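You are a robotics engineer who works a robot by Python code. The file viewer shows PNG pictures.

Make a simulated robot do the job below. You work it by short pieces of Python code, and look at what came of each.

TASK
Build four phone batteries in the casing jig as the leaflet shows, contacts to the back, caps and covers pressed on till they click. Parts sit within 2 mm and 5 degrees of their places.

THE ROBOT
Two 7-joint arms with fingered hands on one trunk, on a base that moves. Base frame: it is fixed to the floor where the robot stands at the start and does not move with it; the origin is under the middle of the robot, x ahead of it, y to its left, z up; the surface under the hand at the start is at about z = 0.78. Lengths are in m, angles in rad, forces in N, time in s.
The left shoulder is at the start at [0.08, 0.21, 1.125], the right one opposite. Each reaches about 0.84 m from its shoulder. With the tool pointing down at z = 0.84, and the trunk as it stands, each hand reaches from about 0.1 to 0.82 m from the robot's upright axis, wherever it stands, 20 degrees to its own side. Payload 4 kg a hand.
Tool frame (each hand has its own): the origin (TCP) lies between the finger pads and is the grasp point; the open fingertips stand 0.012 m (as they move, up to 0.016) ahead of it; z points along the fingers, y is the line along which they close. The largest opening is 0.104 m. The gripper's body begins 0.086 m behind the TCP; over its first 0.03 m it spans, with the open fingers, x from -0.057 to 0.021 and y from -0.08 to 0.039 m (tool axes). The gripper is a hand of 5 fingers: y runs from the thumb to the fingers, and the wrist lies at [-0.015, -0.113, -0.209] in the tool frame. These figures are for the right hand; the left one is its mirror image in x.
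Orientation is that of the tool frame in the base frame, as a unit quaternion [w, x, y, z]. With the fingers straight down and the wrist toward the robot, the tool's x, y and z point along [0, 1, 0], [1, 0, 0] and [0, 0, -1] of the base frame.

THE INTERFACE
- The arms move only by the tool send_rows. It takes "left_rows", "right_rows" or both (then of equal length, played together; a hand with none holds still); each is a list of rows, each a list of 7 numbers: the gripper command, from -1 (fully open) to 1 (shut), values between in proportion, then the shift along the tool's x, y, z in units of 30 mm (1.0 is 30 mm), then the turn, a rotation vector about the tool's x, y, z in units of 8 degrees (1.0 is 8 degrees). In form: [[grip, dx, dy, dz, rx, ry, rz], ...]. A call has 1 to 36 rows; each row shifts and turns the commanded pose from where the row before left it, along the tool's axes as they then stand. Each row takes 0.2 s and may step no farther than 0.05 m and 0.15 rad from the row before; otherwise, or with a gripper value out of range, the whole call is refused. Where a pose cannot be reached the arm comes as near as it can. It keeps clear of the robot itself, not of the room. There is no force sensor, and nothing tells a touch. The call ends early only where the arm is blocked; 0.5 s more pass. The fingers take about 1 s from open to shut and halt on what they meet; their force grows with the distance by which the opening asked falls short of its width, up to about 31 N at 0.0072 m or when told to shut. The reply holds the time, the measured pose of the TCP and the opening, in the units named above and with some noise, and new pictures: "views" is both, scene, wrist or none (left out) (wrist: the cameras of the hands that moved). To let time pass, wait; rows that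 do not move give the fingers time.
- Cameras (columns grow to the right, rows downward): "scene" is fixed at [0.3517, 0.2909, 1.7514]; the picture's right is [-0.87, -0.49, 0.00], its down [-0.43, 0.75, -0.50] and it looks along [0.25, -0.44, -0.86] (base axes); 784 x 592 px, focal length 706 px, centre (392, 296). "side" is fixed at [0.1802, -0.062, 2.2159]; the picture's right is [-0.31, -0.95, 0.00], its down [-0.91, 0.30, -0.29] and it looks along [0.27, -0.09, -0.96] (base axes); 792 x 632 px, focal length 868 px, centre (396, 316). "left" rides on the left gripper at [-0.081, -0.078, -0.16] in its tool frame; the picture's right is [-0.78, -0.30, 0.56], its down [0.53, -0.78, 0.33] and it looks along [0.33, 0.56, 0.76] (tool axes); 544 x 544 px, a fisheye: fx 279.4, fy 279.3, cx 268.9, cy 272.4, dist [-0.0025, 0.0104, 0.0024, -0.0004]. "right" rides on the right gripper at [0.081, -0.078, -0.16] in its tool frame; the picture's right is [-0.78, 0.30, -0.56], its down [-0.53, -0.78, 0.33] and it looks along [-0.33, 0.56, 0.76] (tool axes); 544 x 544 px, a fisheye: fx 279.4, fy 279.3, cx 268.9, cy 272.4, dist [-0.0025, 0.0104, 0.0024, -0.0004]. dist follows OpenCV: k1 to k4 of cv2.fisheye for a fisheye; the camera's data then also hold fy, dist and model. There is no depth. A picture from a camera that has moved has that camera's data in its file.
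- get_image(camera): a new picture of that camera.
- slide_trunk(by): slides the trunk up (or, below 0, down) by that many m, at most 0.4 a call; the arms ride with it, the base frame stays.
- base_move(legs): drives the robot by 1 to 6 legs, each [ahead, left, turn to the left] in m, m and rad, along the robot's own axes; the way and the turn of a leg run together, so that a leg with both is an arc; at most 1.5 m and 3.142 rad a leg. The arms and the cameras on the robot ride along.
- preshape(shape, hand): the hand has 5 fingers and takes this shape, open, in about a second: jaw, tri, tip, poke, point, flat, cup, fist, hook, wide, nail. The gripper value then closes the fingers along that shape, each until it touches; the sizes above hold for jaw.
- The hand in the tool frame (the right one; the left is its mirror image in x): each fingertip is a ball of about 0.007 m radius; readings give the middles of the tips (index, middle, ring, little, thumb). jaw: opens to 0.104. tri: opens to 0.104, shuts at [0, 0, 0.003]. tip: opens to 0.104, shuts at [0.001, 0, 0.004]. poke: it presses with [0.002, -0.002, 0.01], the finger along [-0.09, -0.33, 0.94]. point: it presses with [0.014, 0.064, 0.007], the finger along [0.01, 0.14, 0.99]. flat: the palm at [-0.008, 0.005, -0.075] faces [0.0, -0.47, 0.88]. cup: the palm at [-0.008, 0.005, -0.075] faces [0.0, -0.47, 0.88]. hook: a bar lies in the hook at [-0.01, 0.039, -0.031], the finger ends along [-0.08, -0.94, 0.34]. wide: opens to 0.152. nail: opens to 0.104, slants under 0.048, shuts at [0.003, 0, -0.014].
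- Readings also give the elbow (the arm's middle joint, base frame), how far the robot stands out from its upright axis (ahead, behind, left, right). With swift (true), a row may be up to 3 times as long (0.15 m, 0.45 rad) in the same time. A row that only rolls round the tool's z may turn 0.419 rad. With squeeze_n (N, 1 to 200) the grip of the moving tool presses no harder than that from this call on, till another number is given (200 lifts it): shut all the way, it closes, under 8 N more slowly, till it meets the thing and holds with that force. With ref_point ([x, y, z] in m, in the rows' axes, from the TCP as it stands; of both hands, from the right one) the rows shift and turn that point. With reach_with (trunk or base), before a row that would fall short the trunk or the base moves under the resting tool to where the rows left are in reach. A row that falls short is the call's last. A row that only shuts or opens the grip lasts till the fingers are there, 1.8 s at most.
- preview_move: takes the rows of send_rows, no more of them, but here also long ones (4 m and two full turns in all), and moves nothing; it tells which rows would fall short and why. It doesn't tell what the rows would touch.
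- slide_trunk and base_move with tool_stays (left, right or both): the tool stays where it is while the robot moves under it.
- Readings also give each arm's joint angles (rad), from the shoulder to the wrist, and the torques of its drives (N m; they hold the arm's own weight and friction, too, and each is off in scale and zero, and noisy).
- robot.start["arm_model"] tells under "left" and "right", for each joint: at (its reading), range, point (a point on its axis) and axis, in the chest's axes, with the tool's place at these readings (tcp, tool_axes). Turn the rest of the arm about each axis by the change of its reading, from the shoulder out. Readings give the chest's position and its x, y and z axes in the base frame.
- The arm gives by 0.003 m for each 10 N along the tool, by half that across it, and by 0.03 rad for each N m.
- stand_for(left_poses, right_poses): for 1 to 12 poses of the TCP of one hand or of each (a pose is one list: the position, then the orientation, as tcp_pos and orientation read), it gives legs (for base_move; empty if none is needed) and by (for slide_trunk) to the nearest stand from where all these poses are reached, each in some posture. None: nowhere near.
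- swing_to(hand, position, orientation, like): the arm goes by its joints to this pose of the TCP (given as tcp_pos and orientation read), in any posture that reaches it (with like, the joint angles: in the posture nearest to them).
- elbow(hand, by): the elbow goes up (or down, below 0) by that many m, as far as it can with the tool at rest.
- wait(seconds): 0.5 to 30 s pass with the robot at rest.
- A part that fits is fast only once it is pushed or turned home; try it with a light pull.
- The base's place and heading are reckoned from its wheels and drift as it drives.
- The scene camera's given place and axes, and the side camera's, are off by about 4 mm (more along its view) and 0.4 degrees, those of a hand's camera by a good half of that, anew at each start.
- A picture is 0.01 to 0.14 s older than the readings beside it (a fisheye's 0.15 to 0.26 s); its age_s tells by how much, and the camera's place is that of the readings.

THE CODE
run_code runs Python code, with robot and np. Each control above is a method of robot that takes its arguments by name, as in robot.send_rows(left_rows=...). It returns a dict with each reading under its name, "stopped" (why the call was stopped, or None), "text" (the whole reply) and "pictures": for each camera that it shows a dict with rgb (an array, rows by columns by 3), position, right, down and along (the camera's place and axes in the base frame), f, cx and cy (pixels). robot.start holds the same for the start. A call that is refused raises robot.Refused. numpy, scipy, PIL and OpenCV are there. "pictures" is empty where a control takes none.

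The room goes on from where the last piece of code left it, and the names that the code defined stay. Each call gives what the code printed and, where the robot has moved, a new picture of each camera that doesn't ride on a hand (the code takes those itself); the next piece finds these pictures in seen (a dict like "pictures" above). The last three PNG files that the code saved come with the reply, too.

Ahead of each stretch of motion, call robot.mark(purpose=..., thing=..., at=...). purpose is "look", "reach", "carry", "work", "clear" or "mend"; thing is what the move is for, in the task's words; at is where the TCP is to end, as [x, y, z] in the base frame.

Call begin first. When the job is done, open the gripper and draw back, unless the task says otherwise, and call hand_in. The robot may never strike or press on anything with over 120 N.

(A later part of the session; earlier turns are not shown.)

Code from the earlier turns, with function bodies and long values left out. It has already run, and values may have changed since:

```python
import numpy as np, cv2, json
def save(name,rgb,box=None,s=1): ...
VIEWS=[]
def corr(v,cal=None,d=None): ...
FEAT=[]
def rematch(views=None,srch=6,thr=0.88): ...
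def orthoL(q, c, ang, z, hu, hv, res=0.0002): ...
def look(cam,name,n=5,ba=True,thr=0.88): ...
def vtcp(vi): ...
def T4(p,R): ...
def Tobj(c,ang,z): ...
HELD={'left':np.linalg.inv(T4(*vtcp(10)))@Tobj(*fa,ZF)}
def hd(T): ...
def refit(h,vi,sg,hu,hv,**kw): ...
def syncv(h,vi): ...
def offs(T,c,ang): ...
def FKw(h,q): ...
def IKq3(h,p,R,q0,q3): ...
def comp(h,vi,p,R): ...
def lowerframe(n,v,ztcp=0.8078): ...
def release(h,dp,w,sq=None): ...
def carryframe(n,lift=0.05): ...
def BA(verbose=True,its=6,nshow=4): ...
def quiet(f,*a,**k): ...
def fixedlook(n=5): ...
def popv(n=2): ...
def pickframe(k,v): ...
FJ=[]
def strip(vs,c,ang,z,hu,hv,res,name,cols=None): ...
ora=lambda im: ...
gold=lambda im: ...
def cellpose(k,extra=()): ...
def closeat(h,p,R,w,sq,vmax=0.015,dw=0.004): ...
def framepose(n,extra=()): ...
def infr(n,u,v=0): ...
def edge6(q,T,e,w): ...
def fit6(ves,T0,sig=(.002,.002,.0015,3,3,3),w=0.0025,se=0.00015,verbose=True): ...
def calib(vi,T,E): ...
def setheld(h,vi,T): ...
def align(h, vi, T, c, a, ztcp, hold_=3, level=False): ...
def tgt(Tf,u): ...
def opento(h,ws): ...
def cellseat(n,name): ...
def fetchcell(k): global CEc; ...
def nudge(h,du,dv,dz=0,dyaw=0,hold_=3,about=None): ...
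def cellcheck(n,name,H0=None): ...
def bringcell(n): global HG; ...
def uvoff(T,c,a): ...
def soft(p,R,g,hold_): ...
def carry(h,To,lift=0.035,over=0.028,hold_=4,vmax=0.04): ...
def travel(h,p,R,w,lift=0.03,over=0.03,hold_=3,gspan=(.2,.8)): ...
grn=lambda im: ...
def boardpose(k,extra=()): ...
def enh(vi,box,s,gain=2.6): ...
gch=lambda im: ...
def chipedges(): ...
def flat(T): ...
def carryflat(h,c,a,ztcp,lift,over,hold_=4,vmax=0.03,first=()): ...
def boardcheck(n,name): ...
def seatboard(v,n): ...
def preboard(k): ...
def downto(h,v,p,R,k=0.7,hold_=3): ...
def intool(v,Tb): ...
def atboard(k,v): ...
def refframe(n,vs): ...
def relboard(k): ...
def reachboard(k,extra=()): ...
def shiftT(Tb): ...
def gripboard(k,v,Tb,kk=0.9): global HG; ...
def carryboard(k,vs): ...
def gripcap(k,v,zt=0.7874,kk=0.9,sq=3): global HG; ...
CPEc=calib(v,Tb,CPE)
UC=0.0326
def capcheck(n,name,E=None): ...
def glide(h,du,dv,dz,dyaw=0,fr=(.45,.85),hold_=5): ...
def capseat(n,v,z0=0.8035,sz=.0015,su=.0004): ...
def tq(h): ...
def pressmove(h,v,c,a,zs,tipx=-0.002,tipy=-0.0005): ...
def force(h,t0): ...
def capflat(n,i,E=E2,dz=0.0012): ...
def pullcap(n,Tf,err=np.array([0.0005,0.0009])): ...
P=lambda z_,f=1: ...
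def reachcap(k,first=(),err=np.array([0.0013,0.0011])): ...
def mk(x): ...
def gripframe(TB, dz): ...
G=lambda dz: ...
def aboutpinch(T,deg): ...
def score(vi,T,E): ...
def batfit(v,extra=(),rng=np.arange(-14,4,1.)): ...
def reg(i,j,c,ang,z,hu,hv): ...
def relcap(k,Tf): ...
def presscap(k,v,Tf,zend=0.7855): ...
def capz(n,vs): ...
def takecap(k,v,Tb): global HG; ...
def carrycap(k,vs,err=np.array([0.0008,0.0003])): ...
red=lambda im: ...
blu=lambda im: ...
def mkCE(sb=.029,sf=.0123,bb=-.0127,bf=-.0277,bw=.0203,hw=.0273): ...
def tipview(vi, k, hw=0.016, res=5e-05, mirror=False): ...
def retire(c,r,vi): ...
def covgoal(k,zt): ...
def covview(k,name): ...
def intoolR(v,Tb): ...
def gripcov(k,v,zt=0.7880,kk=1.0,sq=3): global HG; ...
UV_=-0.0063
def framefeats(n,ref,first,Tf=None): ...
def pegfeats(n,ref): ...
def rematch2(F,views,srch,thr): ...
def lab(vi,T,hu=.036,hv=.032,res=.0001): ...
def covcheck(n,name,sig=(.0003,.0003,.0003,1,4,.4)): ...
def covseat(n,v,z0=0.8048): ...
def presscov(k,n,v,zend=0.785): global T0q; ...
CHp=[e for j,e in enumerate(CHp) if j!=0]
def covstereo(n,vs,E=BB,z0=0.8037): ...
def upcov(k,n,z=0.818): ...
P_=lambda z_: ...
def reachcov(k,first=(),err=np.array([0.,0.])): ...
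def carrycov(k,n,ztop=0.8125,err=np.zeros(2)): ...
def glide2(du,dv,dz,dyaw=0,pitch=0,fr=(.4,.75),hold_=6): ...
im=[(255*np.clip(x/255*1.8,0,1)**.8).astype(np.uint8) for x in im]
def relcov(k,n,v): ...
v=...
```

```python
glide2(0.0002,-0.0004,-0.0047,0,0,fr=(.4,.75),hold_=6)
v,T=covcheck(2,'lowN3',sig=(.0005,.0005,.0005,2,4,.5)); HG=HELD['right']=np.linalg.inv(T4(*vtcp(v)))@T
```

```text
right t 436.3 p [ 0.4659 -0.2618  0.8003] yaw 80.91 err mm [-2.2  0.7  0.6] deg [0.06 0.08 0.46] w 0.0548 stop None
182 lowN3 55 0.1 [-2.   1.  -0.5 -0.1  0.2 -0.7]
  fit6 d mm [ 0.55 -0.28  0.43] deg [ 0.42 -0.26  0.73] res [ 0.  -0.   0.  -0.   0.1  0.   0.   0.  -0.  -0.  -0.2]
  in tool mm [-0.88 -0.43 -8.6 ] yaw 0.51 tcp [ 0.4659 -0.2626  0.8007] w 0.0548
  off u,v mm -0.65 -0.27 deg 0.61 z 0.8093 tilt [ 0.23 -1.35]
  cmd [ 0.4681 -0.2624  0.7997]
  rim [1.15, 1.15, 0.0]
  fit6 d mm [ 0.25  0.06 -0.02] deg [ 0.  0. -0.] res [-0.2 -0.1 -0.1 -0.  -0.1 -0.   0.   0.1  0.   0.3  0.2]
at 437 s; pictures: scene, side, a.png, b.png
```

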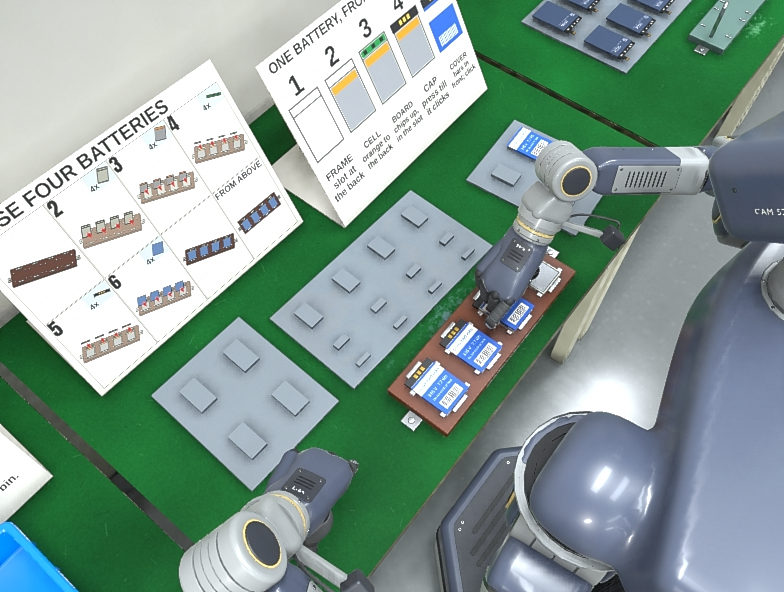

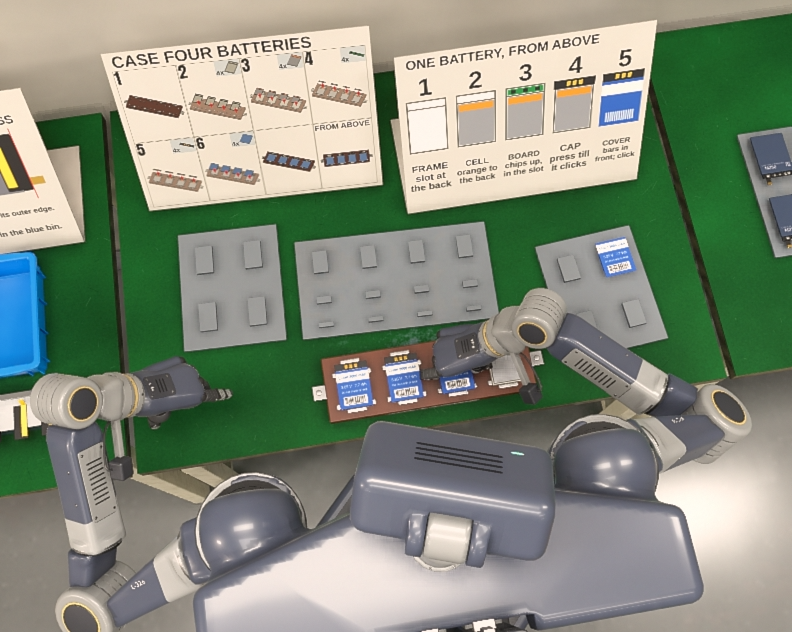

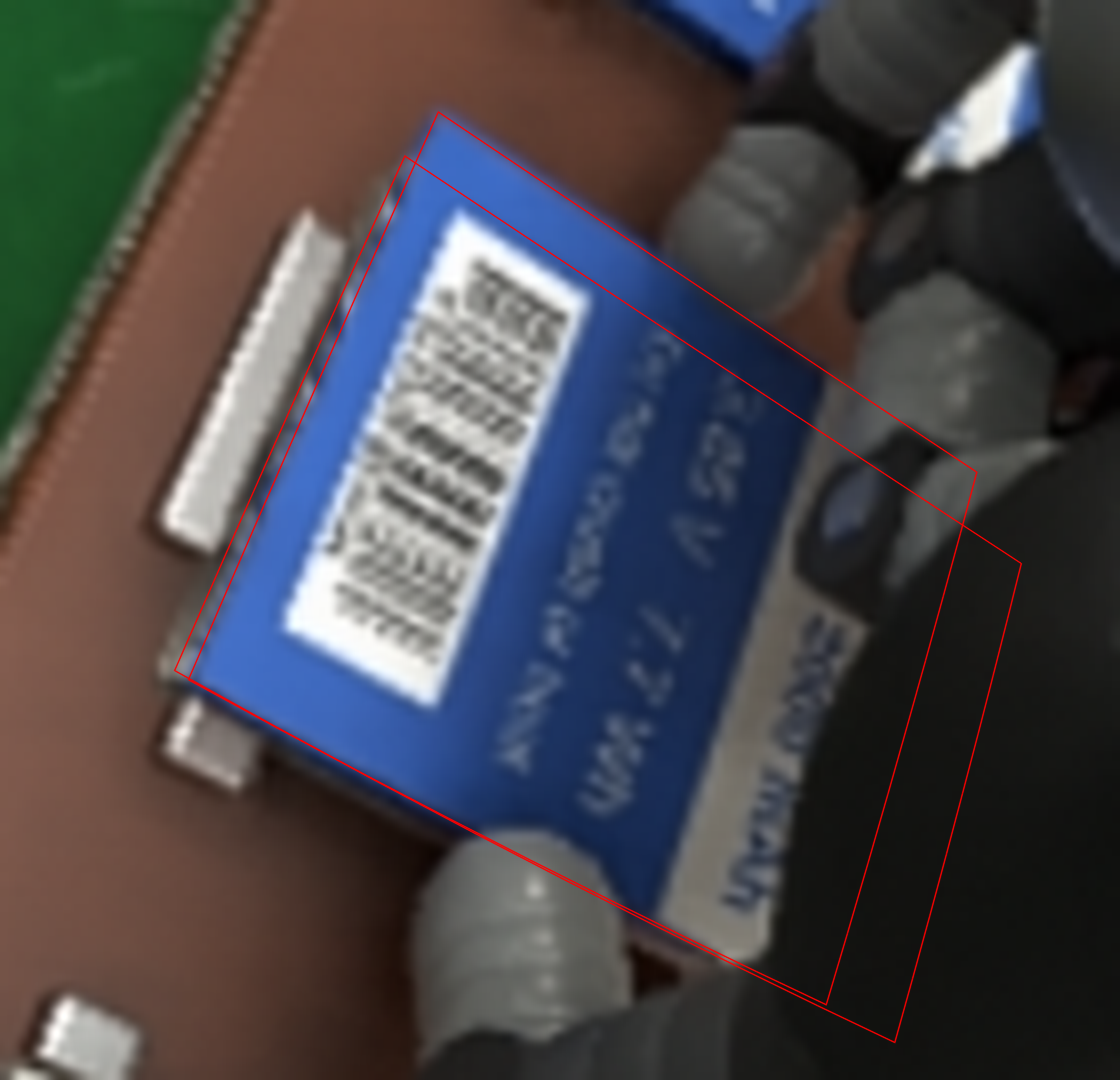

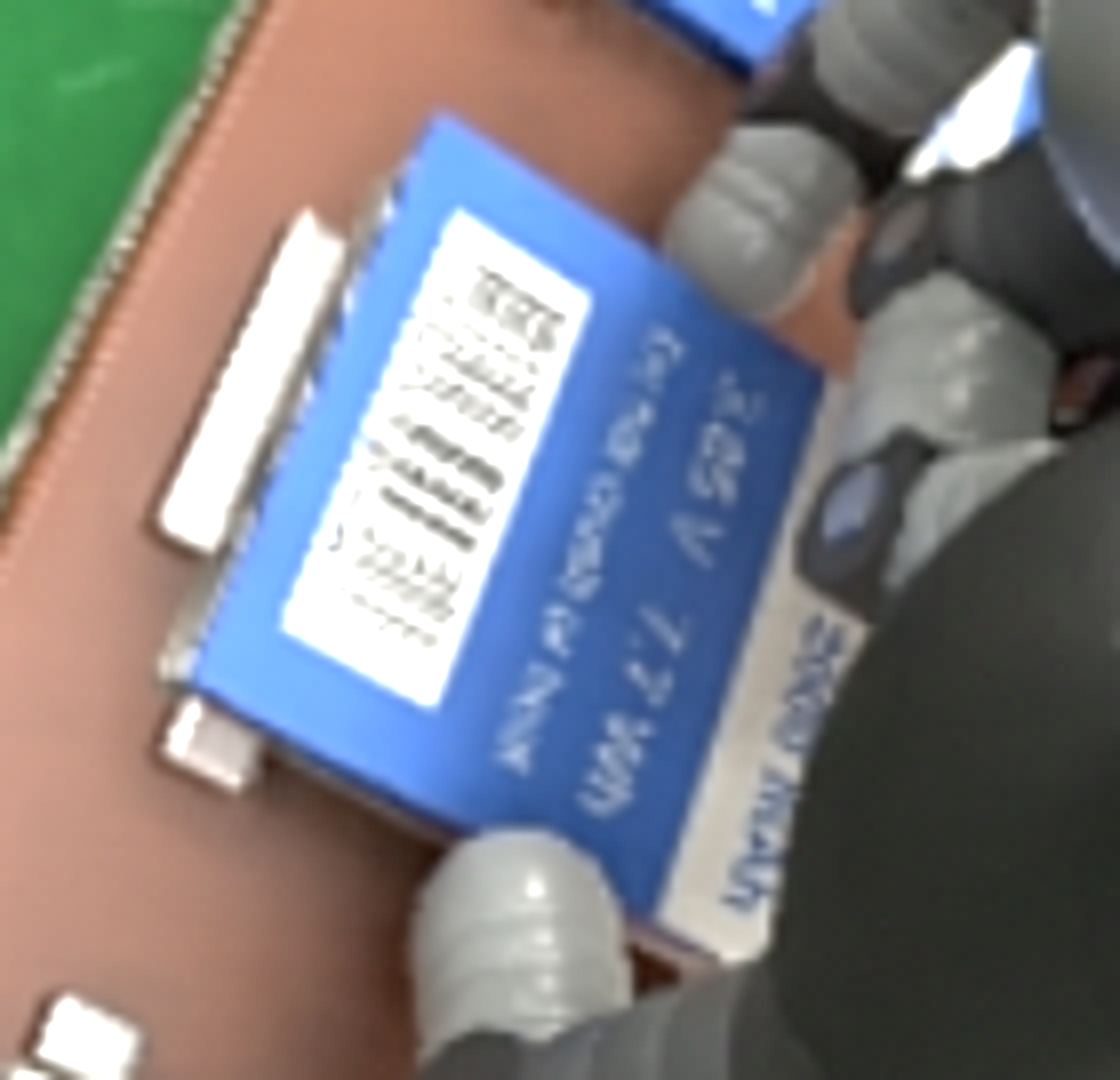

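```python
glide2(0.0004,0.0004,-0.0042,-0.55,0,fr=(.33,.66),hold_=5)
v,T=covcheck(2,'inN3',sig=(.0005,.0005,.0006,2,4,.5))
```

```text
right t 440.4 p [ 0.4689 -0.2607  0.7952] yaw 80.38 err mm [ 0.4  1.4 -0.3] deg [-0.02  0.04  0.48] w 0.0548 stop None
183 inN3 56 0.07 [-0.3 -0.2  0.3 -1.  -0.8 -2. ]
  fit6 d mm [-0.09  0.09 -0.  ] deg [ 0.1  -0.36 -0.17] res [-0.  -0.1  0.   0.   0.1  0.   0.  -0.   0.  -0.  -0.1]
  in tool mm [-0.79 -0.34 -8.6 ] yaw 0.34 tcp [ 0.4669 -0.2613  0.7964] w 0.0548
  off u,v mm 0.09 1.27 deg -0.05 z 0.805 tilt [-0.1  -1.39]
  cmd [ 0.4686 -0.2621  0.7955]
  rim [0.8, -0.3, -0.55]
  fit6 d mm [ 0.23  0.08 -0.01] deg [ 0.    0.   -0.08] res [-0.1 -0.1 -0.2 -0.  -0.   0.   0.  -0.   0.   0.3  0.3]
at 441 s; pictures: scene, side, a.png, b.png
```

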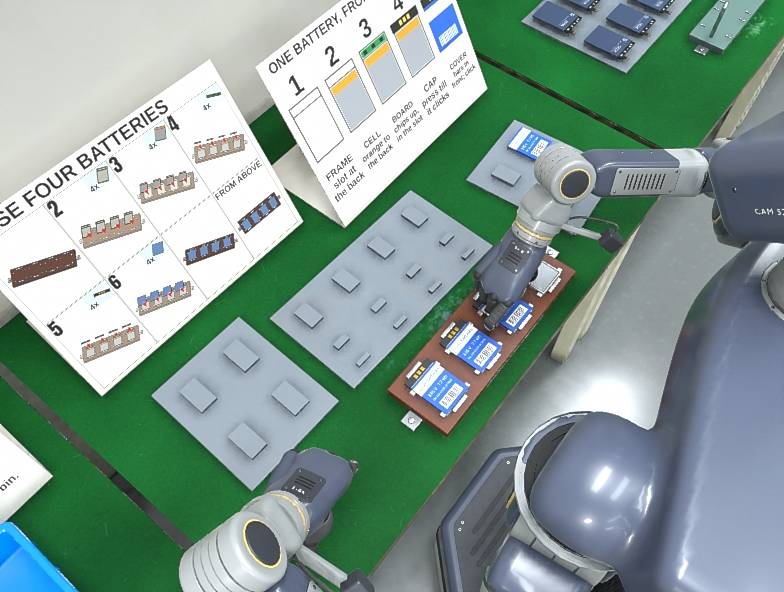

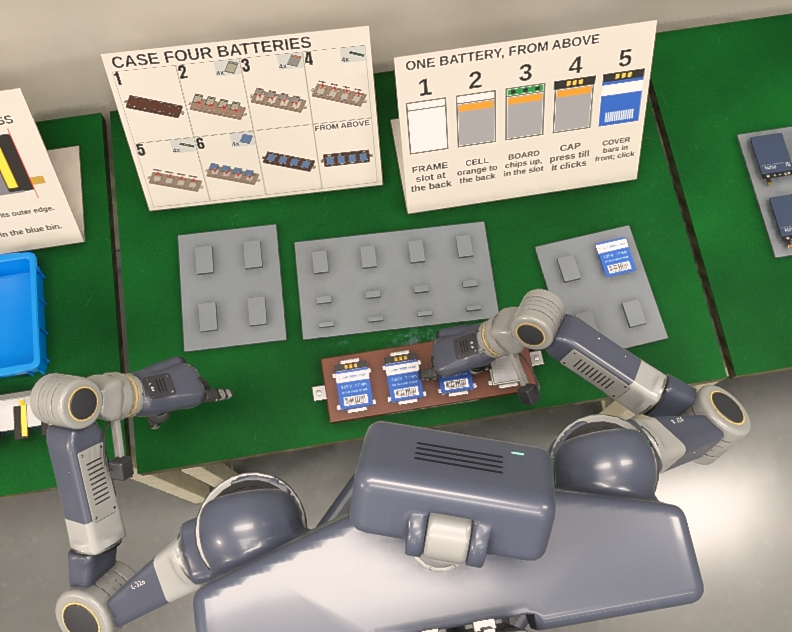

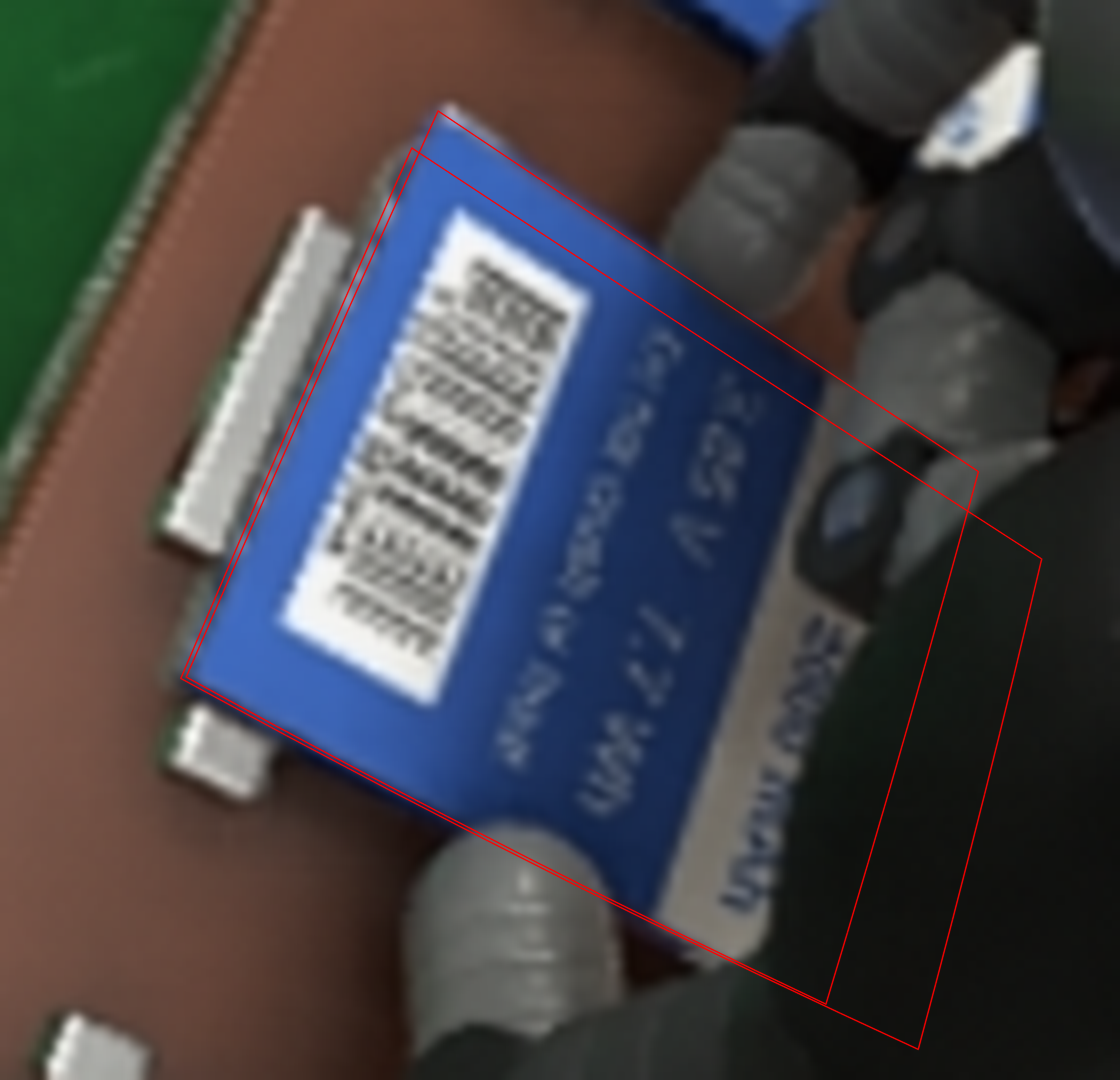

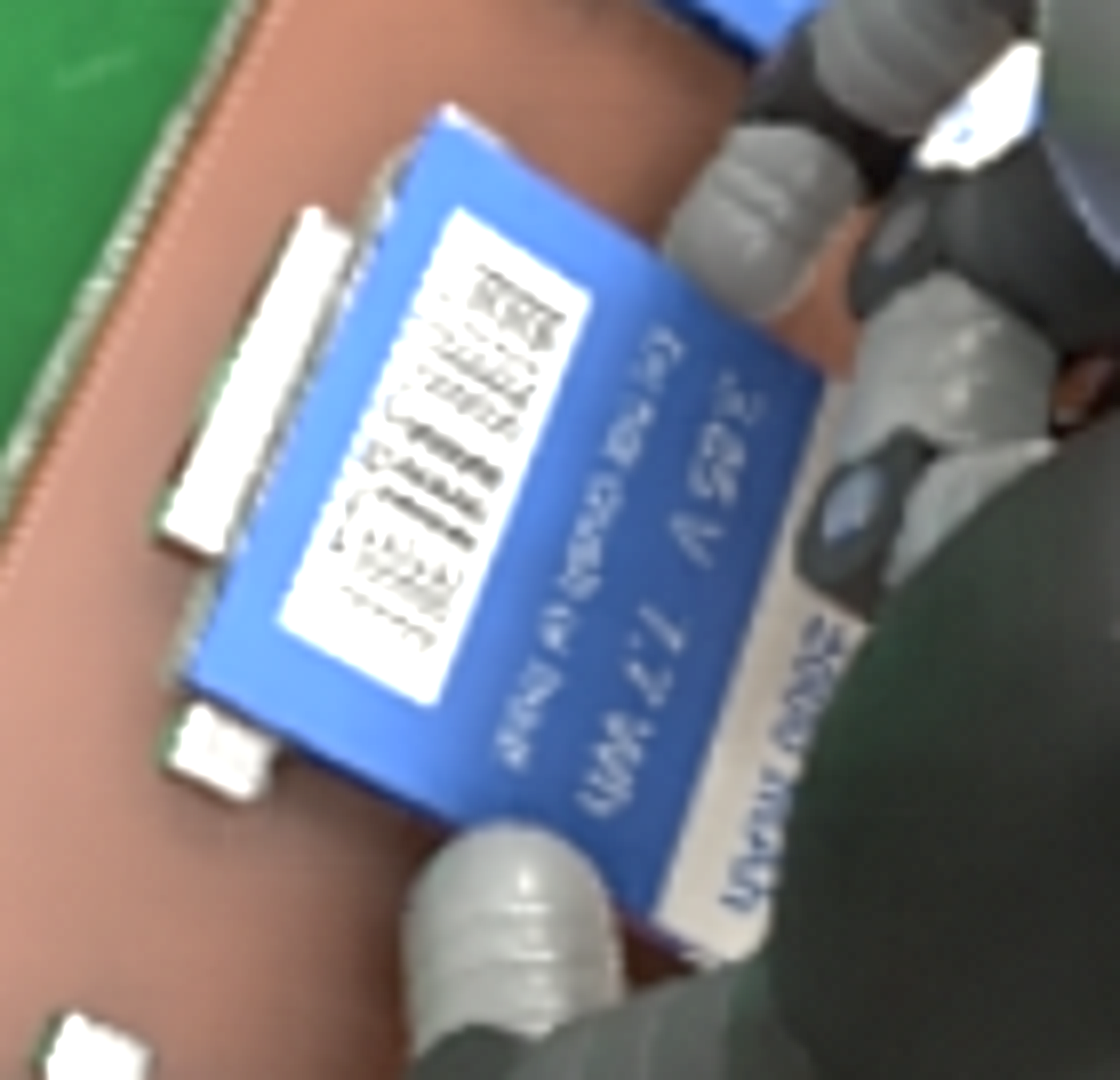

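```python
v,T,Tf=relcov(2,2,v)
vl=look('left','parkL',n=6); vs_=fixedlook(8); rematch(vs_,4,0.85); BA(0,its=3); PRE=(v,vl,*vs_); covstereo(2,PRE,z0=T[2,3])
for i in PRE[1:]:
    T_=fit6([(i,CPEc)],Tobj(*FJ[2])@T4([UC,0,.0012],np.eye(3)),sig=(.002,.002,.00001,.01,.01,.1),se=0.0001,verbose=False); offs(T_,*infr(2,UC)[:2])
im=[orthoL(corr(i),*FJ[2][:2],0.80,0.05,0.04,0.0001)[650:] for i in (181,v)]; im=[(255*np.clip(x/255*1.5,0,1)**.8).astype(np.uint8) for x in im]
save('c.png',np.vstack(im))
```

```text
right t 444.9 p [ 0.4691 -0.2627  0.8045] yaw 80.88 err mm [-1.9  0.9  2. ] deg [0.08 0.12 0.13] w 0.0302 stop None
184 relCov3 59 0.09 [-2.9 -0.9 -0.4 -0.6  0.3  0.1]
  fit6 d mm [-0.21  1.01  0.54] deg [-0.27  0.22 -0.09] res [-0.   0.  -0.   0.   0.1  0.  -0.   0.  -0.  -0.1  0. ]
  off u,v mm -0.21 1.01 deg -0.1 z 0.8053 tilt [0.26 0.23]
  fit6 d mm [0.33 1.76 0.  ] deg [ 0.   -0.   -0.08] res [ 0.1  0.2  0.  -0.1  0.  -0.1  0.  -0.2 -0.1 -0.3  0.1]
  off u,v mm 0.33 1.76 deg -0.08 z 0.804 tilt [-0. -0.]
  tcp [ 0.4688 -0.2636  0.8038] cmd [ 0.471  -0.2636  0.8025] w 0.0302 [0.0024, 0.0217, -0.0143] [0.0019, -0.0235, -0.0151]
185 parkL 137 0.09 [ 0.6 -0.3  1.   0.1  0.9  0.6]
  fit6 d mm [-0.14  1.02 -0.12] deg [-0.   -0.   -0.21] res [-0.   0.   0.   0.  -0.   0.1  1.  -0.3  0.8 -0.2  0.9 -0.6 -0.  -0.3  0.1 -0.3  0.4 -0.1  0.1 -0.4  0.4 -0.3  0.  -0. ]
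  off u,v mm -0.14 1.02 deg -0.21 z 0.8052 tilt [0. 0.]
  off u,v mm -0.17 -0.64 deg -0.0 z 0.8041 tilt [-0. -0.]
Traceback (most recent call last):
  File "code197", line 4, in <module>
    T_=fit6([(i,CPEc)],Tobj(*FJ[2])@T4([UC,0,.0012],np.eye(3)),sig=(.002,.002,.00001,.01,.01,.1),se=0.0001,verbose=False); offs(T_,*infr(2,UC)[:2])
  File "code47", line 26, in fit6
    x=np.linalg.lstsq(np.r_[J*ww[:,None],np.diag(1/sg)],np.r_[b*ww,-x0/sg],rcond=None)[0]; r=b-J@x; ww=ws/se/np.sqrt(1+(r/0.0003)**2)
                      ~~~~~^^^^^^^^^^^^^^^^^^^^^^^^^^^^
ValueError: all the input array dimensions except for the concatenation axis must match exactly, but along dimension 1, the array at index 0 has size 0 and the array at index 1 has size 6
at 452 s; pictures: scene, side, a.png, b.png
```

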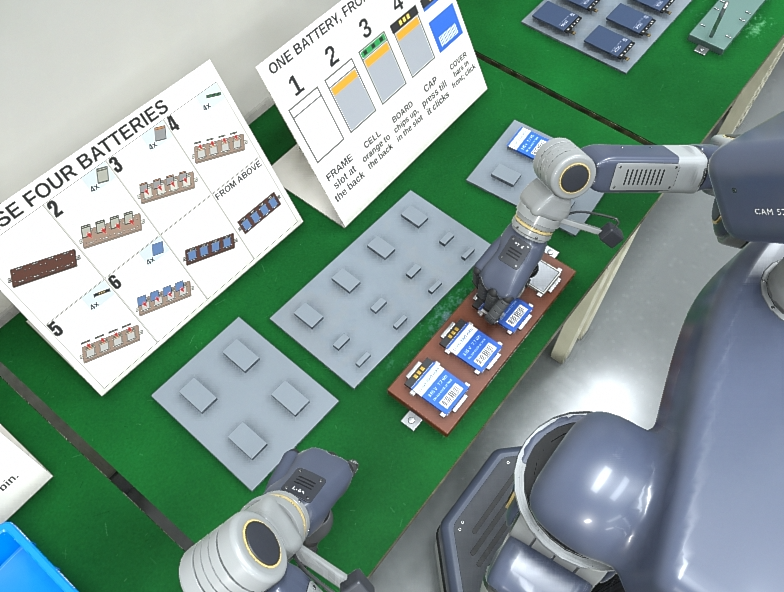

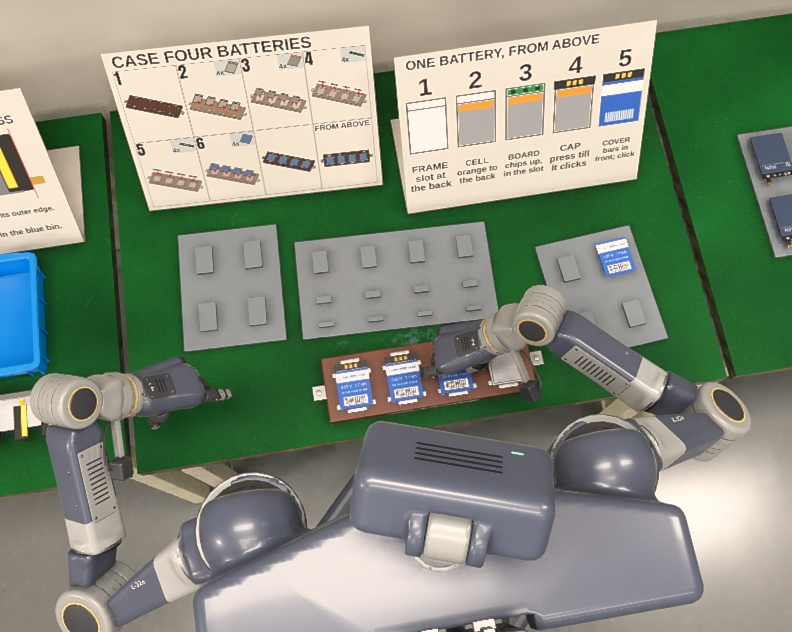

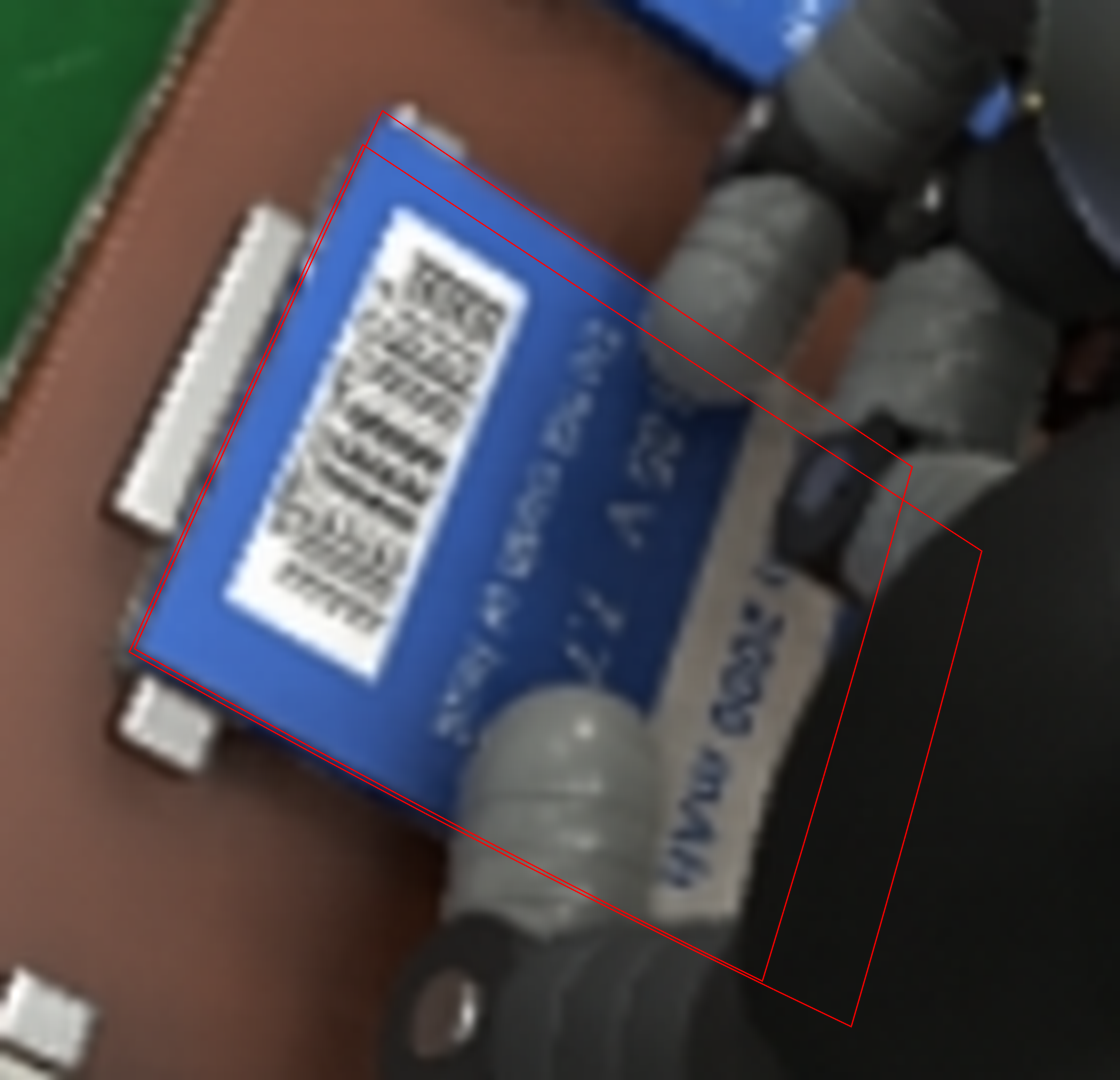

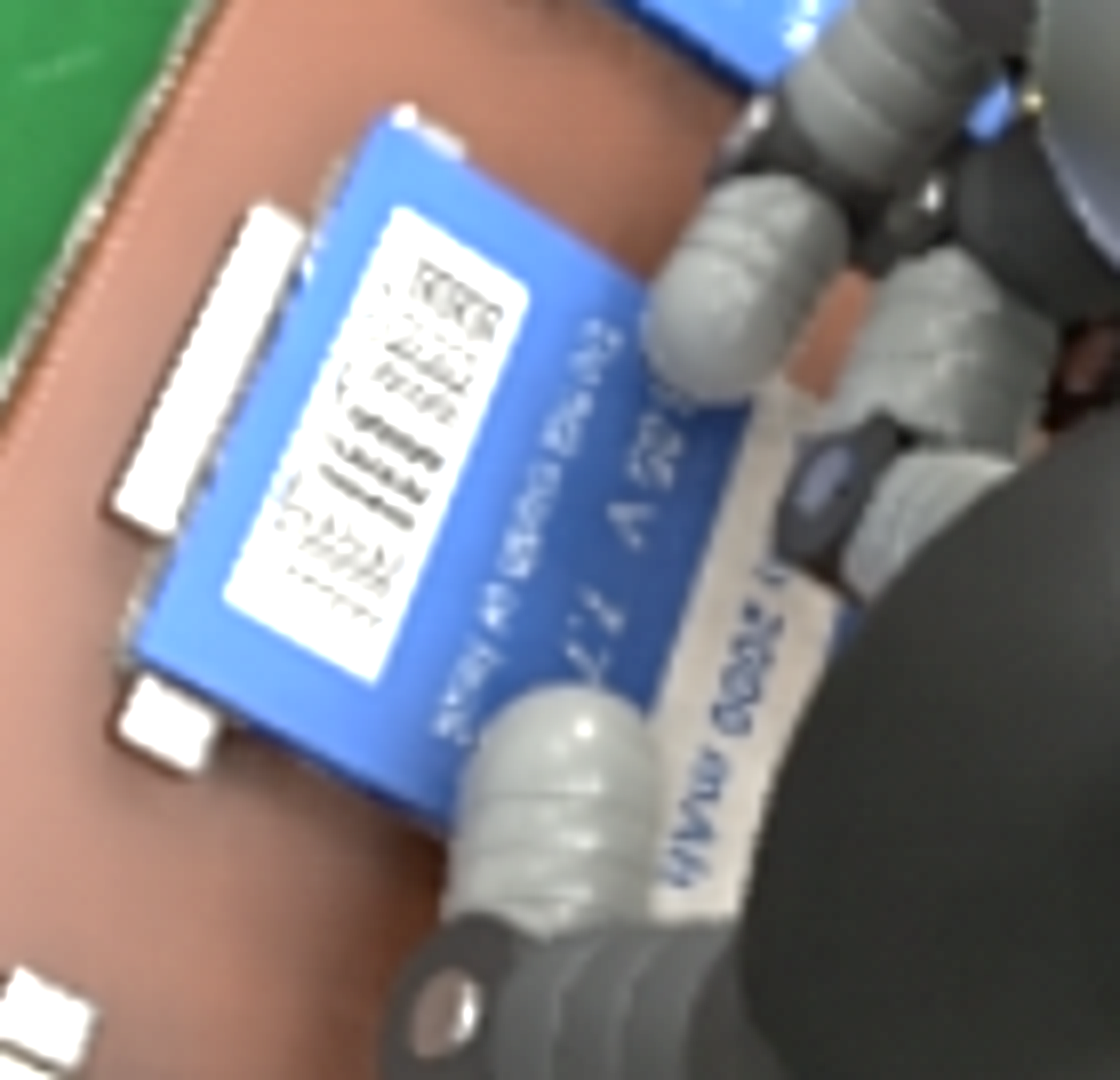

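```python
v,T,Tf=presscov(2,2,v,zend=0.7845)
```

```text
right t 454.7 p [ 0.4723 -0.2601  0.7926] yaw 80.82 err mm [0.7 2.7 8.1] deg [ 0.47 -0.14  0.07] w 0.0266 stop None
188 prsCov3 53 0.09 [-1.6 -0.2  0.3 -0.6 -0.3 -0.7]
  fit6 d mm [ 0.06  0.66 -0.2 ] deg [-0.61  0.    0.15] res [-0.   0.  -0.   0.1  0.   0.   0.1  0.  -0.  -0.  -0.1]
  off u,v mm 0.06 0.66 deg 0.15 z 0.8038 tilt [0.1 0.6]
  fit6 d mm [-0.03  0.49 -0.  ] deg [-0.   0.   0.3] res [-0.  -0.1 -0.   0.1  0.   0.  -0.   0.2  0.  -0.  -0.2]
  off u,v mm -0.03 0.49 deg 0.3 z 0.804 tilt [0. 0.]
  tcp [ 0.4715 -0.2607  0.7929] cmd [ 0.4717 -0.2628  0.7845] w 0.0266 [0.0028, 0.018, -0.017] [0.0019, -0.0168, -0.0179]
  F [ -0.7  -0.5 -19. ] Fz only -19.4 res [ 0.46 -0.46  0.01  0.05 -0.15 -0.15 -0.09]
at 455 s; pictures: scene, side, a.png, b.png
```

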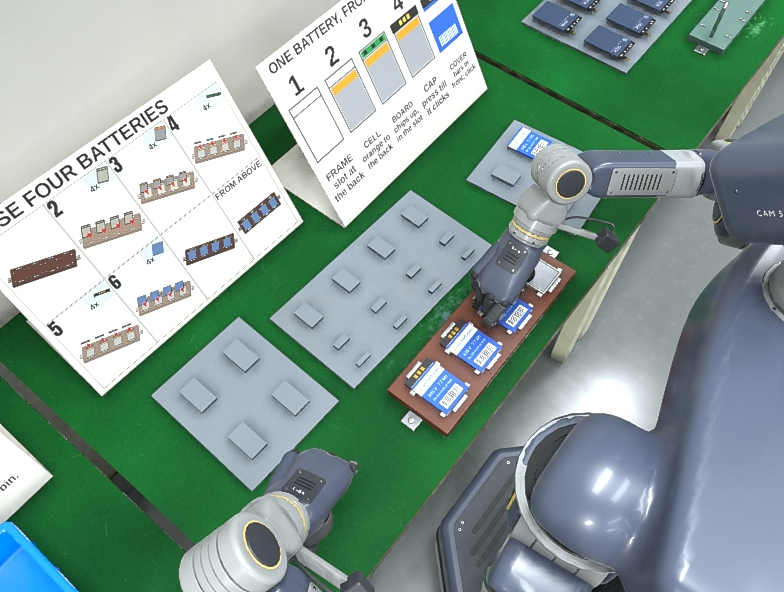

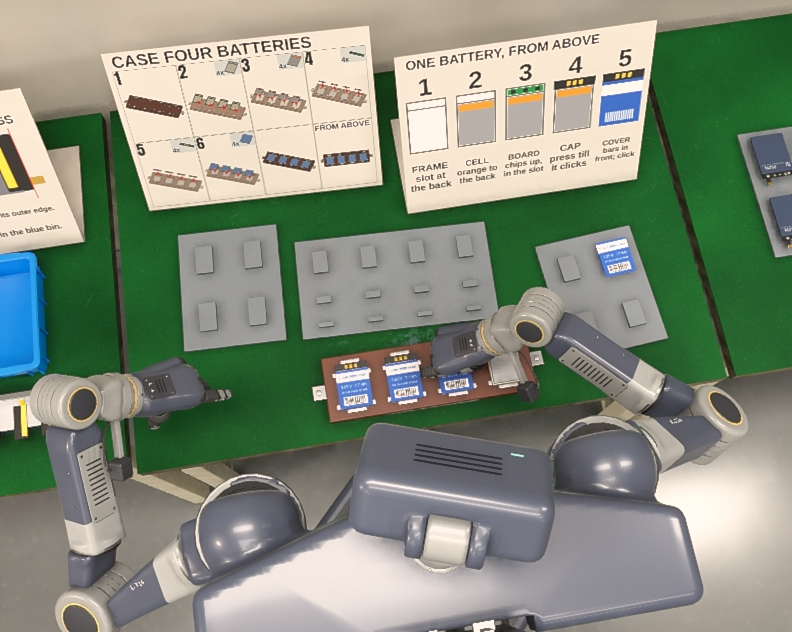

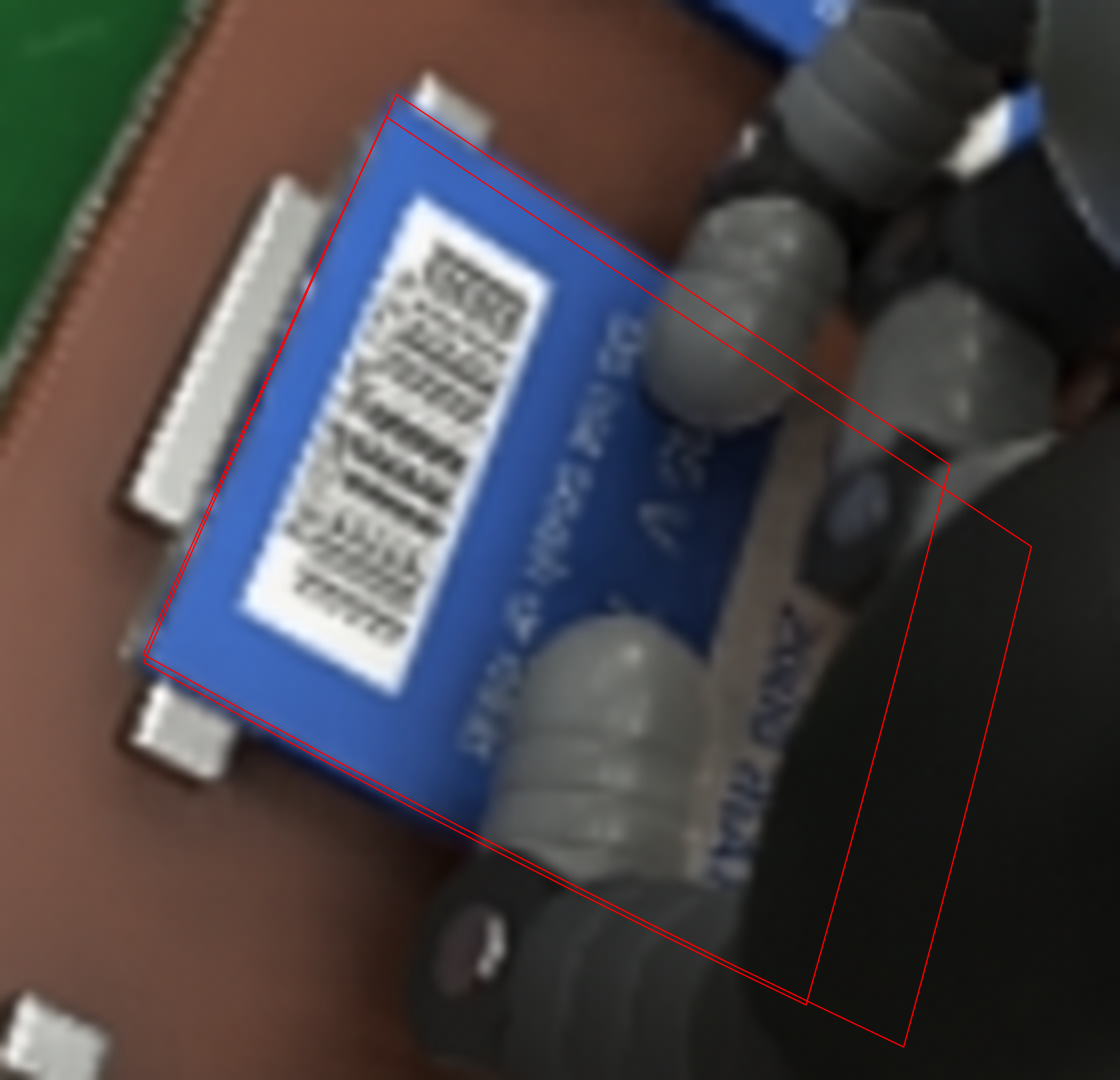

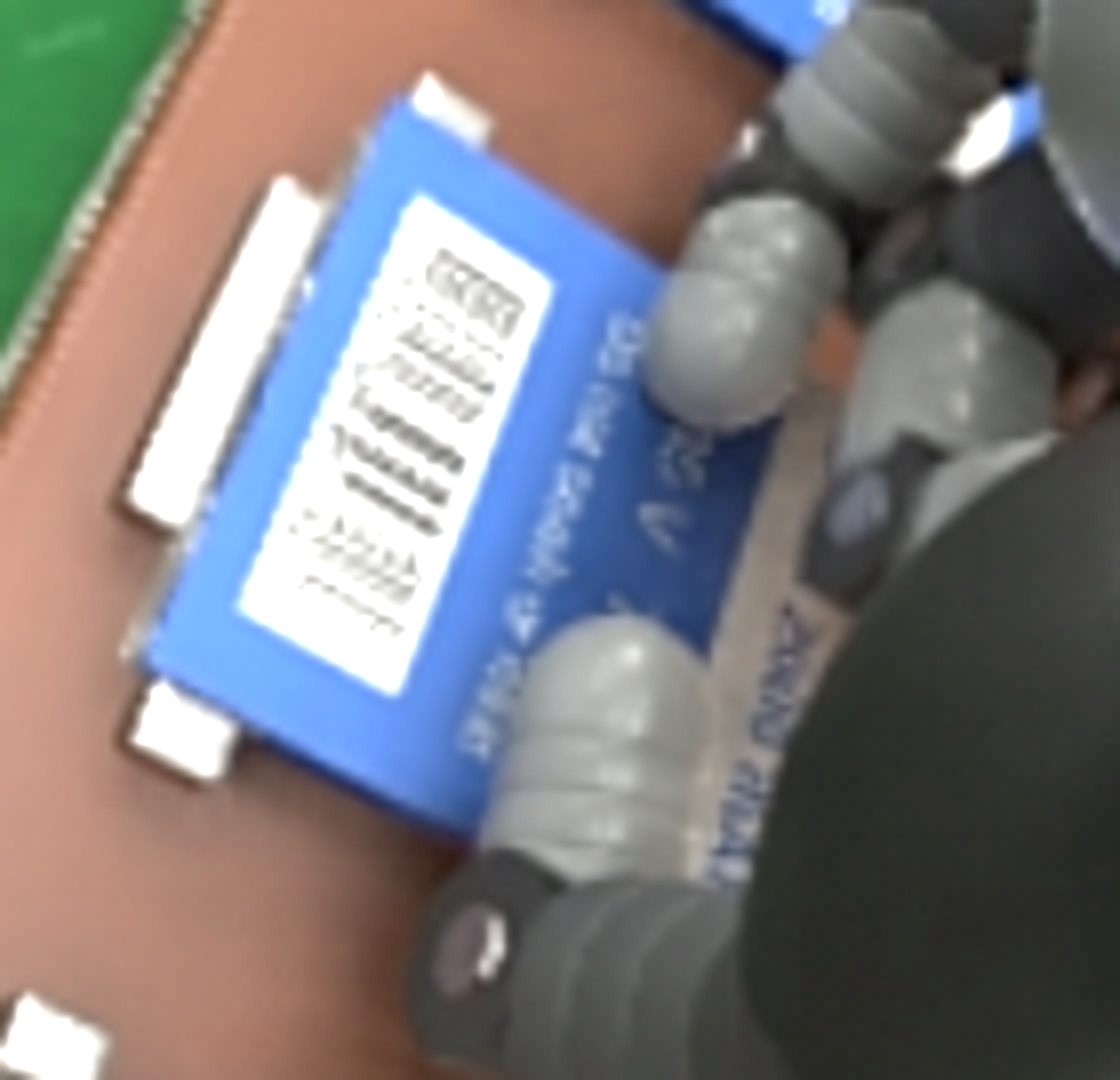

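```python
v,T=upcov(2,2)
Tf=fit6([(v,CHp)],Tobj(*infr(2,UV_)[:2],0.8040),sig=(.002,.002,.00001,.01,.01,1),se=0.0001); offs(Tf,*infr(2,UV_)[:2])
vs_=fixedlook(8); rematch(vs_,4,0.85); BA(0,its=3); covstereo(2,(v,v+1,*vs_))
refframe(3,(181,182,183,184,v))
```

```text
right t 457.2 p [ 0.4699 -0.2627  0.8187] yaw 80.89 err mm [-1.7  0.1  0.7] deg [-0.03  0.16  0.14] w 0.0303 stop None
189 upCov3 64 0.09 [-1.6  0.5 -0.1  0.1 -0.5 -0. ]
190 parkL 135 0.08 [ 0.4 -0.4  1.   0.1  0.8  0.6]
  fit6 d mm [ 0.2   0.82 -0.35] deg [-0.    0.    0.19] res [-0.1  0.   0.1  0.   0.1 -0.   0.   0.  -0.1 -0.1 -0.1]
  off u,v mm 0.2 0.82 deg 0.19 z 0.8036 tilt [0. 0.]
  fit6 d mm [0.04 0.6  0.58] deg [-0.   -0.    0.31] res [-0.   0.   0.1 -0.1 -0.   0.   1.  -0.4  0.9 -0.3  1.7 -0.1]
  off u,v mm 0.04 0.6 deg 0.31 z 0.8043 tilt [-0.  0.]
  fit6 d mm [ 0.09  0.62 -0.  ] deg [-0.    0.    0.17] res [-0.1 -0.   0.1  0.1  0.1 -0.   0.   0.1 -0.  -0.  -0.1]
  off u,v mm 0.09 0.62 deg 0.17 z 0.804 tilt [0. 0.]
  fit6 d mm [0.08 0.64 0.44] deg [-0.   -0.    0.25] res [-0.   0.   0.1 -0.  -0.   0.1  1.  -0.3  0.9 -0.2  1.  -0.6  0.  -0.3  0.1 -0.3  0.4 -0.1  0.2 -0.3  0.3 -0.3  0.  -0.1]
  off u,v mm 0.08 0.64 deg 0.25 z 0.8041 tilt [-0.  0.]
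  fit6 d mm [ 0.28  0.09 -0.07] deg [ 0.    0.   -0.03] res [-0.2 -0.1 -0.1 -0.  -0.   0.   0.   0.   0.   0.2  0.2 -0.2 -0.1 -0.1  0.  -0.1 -0.   0.   0.1  0.   0.2  0.2 -0.2 -0.1 -0.1 -0.  -0.  -0.   0.  -0.1 -0.   0.2  0.3 -0.1 -0.1 -0.1 -0.  -0.  -0.
  0.1 -0.   0.   0.2  0.2 -0.1 -0.   0.  -0.  -0.  -0.1  0.  -0.  -0.   0.3  0.2]
3 (array([ 0.46086349, -0.34793646]), np.float64(-9.18510557921364), 0.8029)
at 464 s; pictures: scene, side, a.png
```

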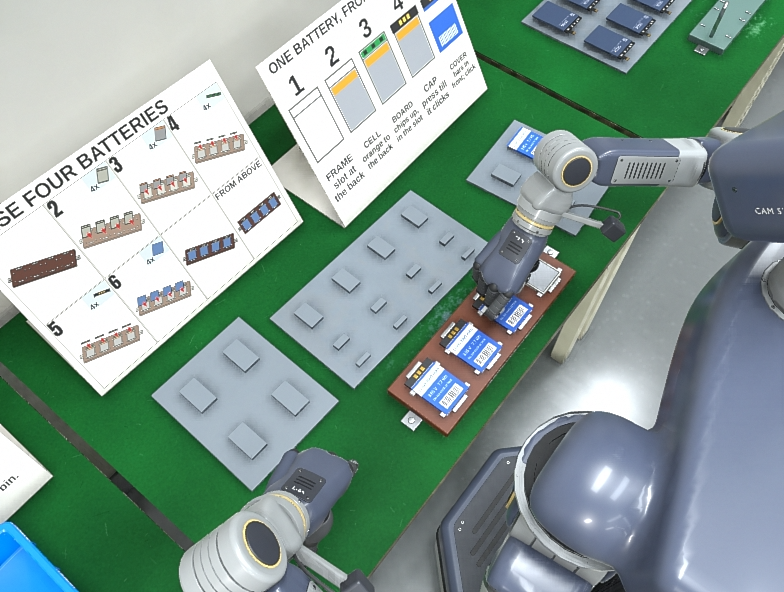

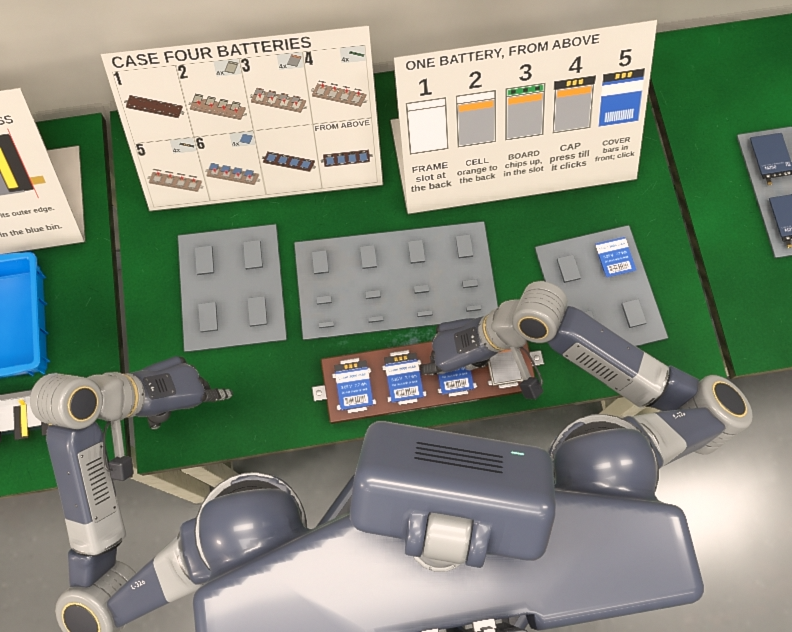

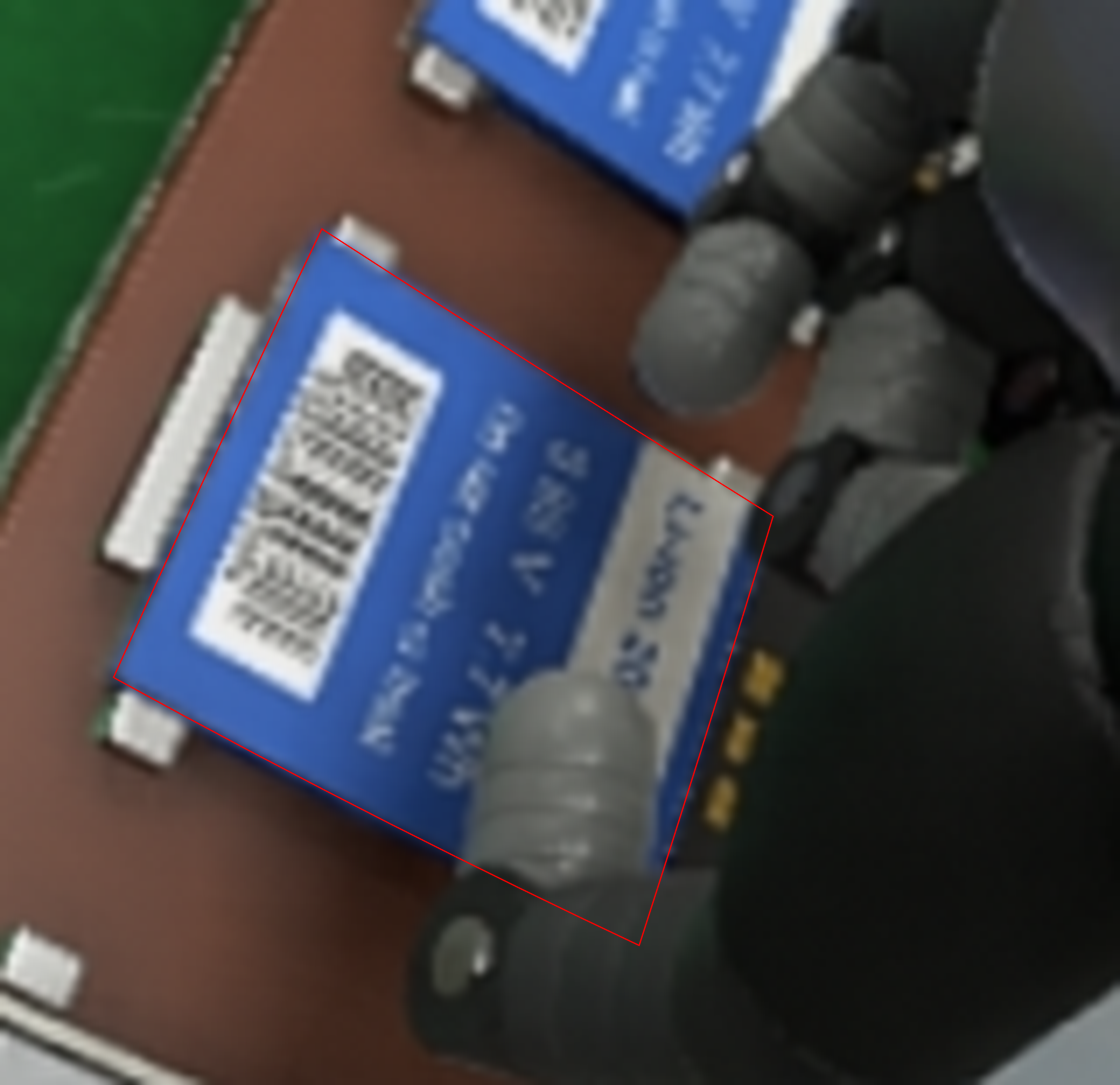

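```python
Eg=[(e[0],e[1],(-.0028,-.0003))+tuple(e[3:]) for e in CPEc[:6]]+CPEc[9:]
for n,i in ((1,177),(2,189)):
    T_=fit6([(i,Eg)],Tobj(*FJ[n])@T4([UC,0,.0012],np.eye(3)),sig=(.002,.002,.00001,.01,.01,.05),se=0.0001,verbose=False); offs(T_,*infr(n,UC)[:2])
GX=-0.0003
v,Tb=reachcov(3,err=np.array([0.0007,-0.0012]))
```

```text
off u,v mm -0.42 0.04 deg -0.0 z 0.8041 tilt [-0. -0.]
  off u,v mm -0.55 0.78 deg -0.0 z 0.8041 tilt [-0. -0.]
right t 468.1 p [ 0.5761 -0.5995  0.7938] yaw 85.07 err mm [1.7 0.2 0.3] deg [-0.22  0.35  0.08] w 0.0618 stop None
[1.075, 1.22, -1.342, 0.841, 1.766, -1.712, -1.878]
193 atCov4 91 0.11 [-0.2 -0.8  0.3 -0.1 -0.6 -0.6]
  fit6 d mm [-0.04  0.33  0.  ] deg [-0.   -0.   -0.03] res [-0.  -0.  -0.   0.   0.   0.1  0.   0.   0.  -0.  -0.1 -0.1 -0. ]
  in tool mm [-0.16 -0.95 -1.78] yaw 0.19 tcp [ 0.5753 -0.5993  0.7943] w 0.0618
at 469 s; pictures: scene, side, a.png
```

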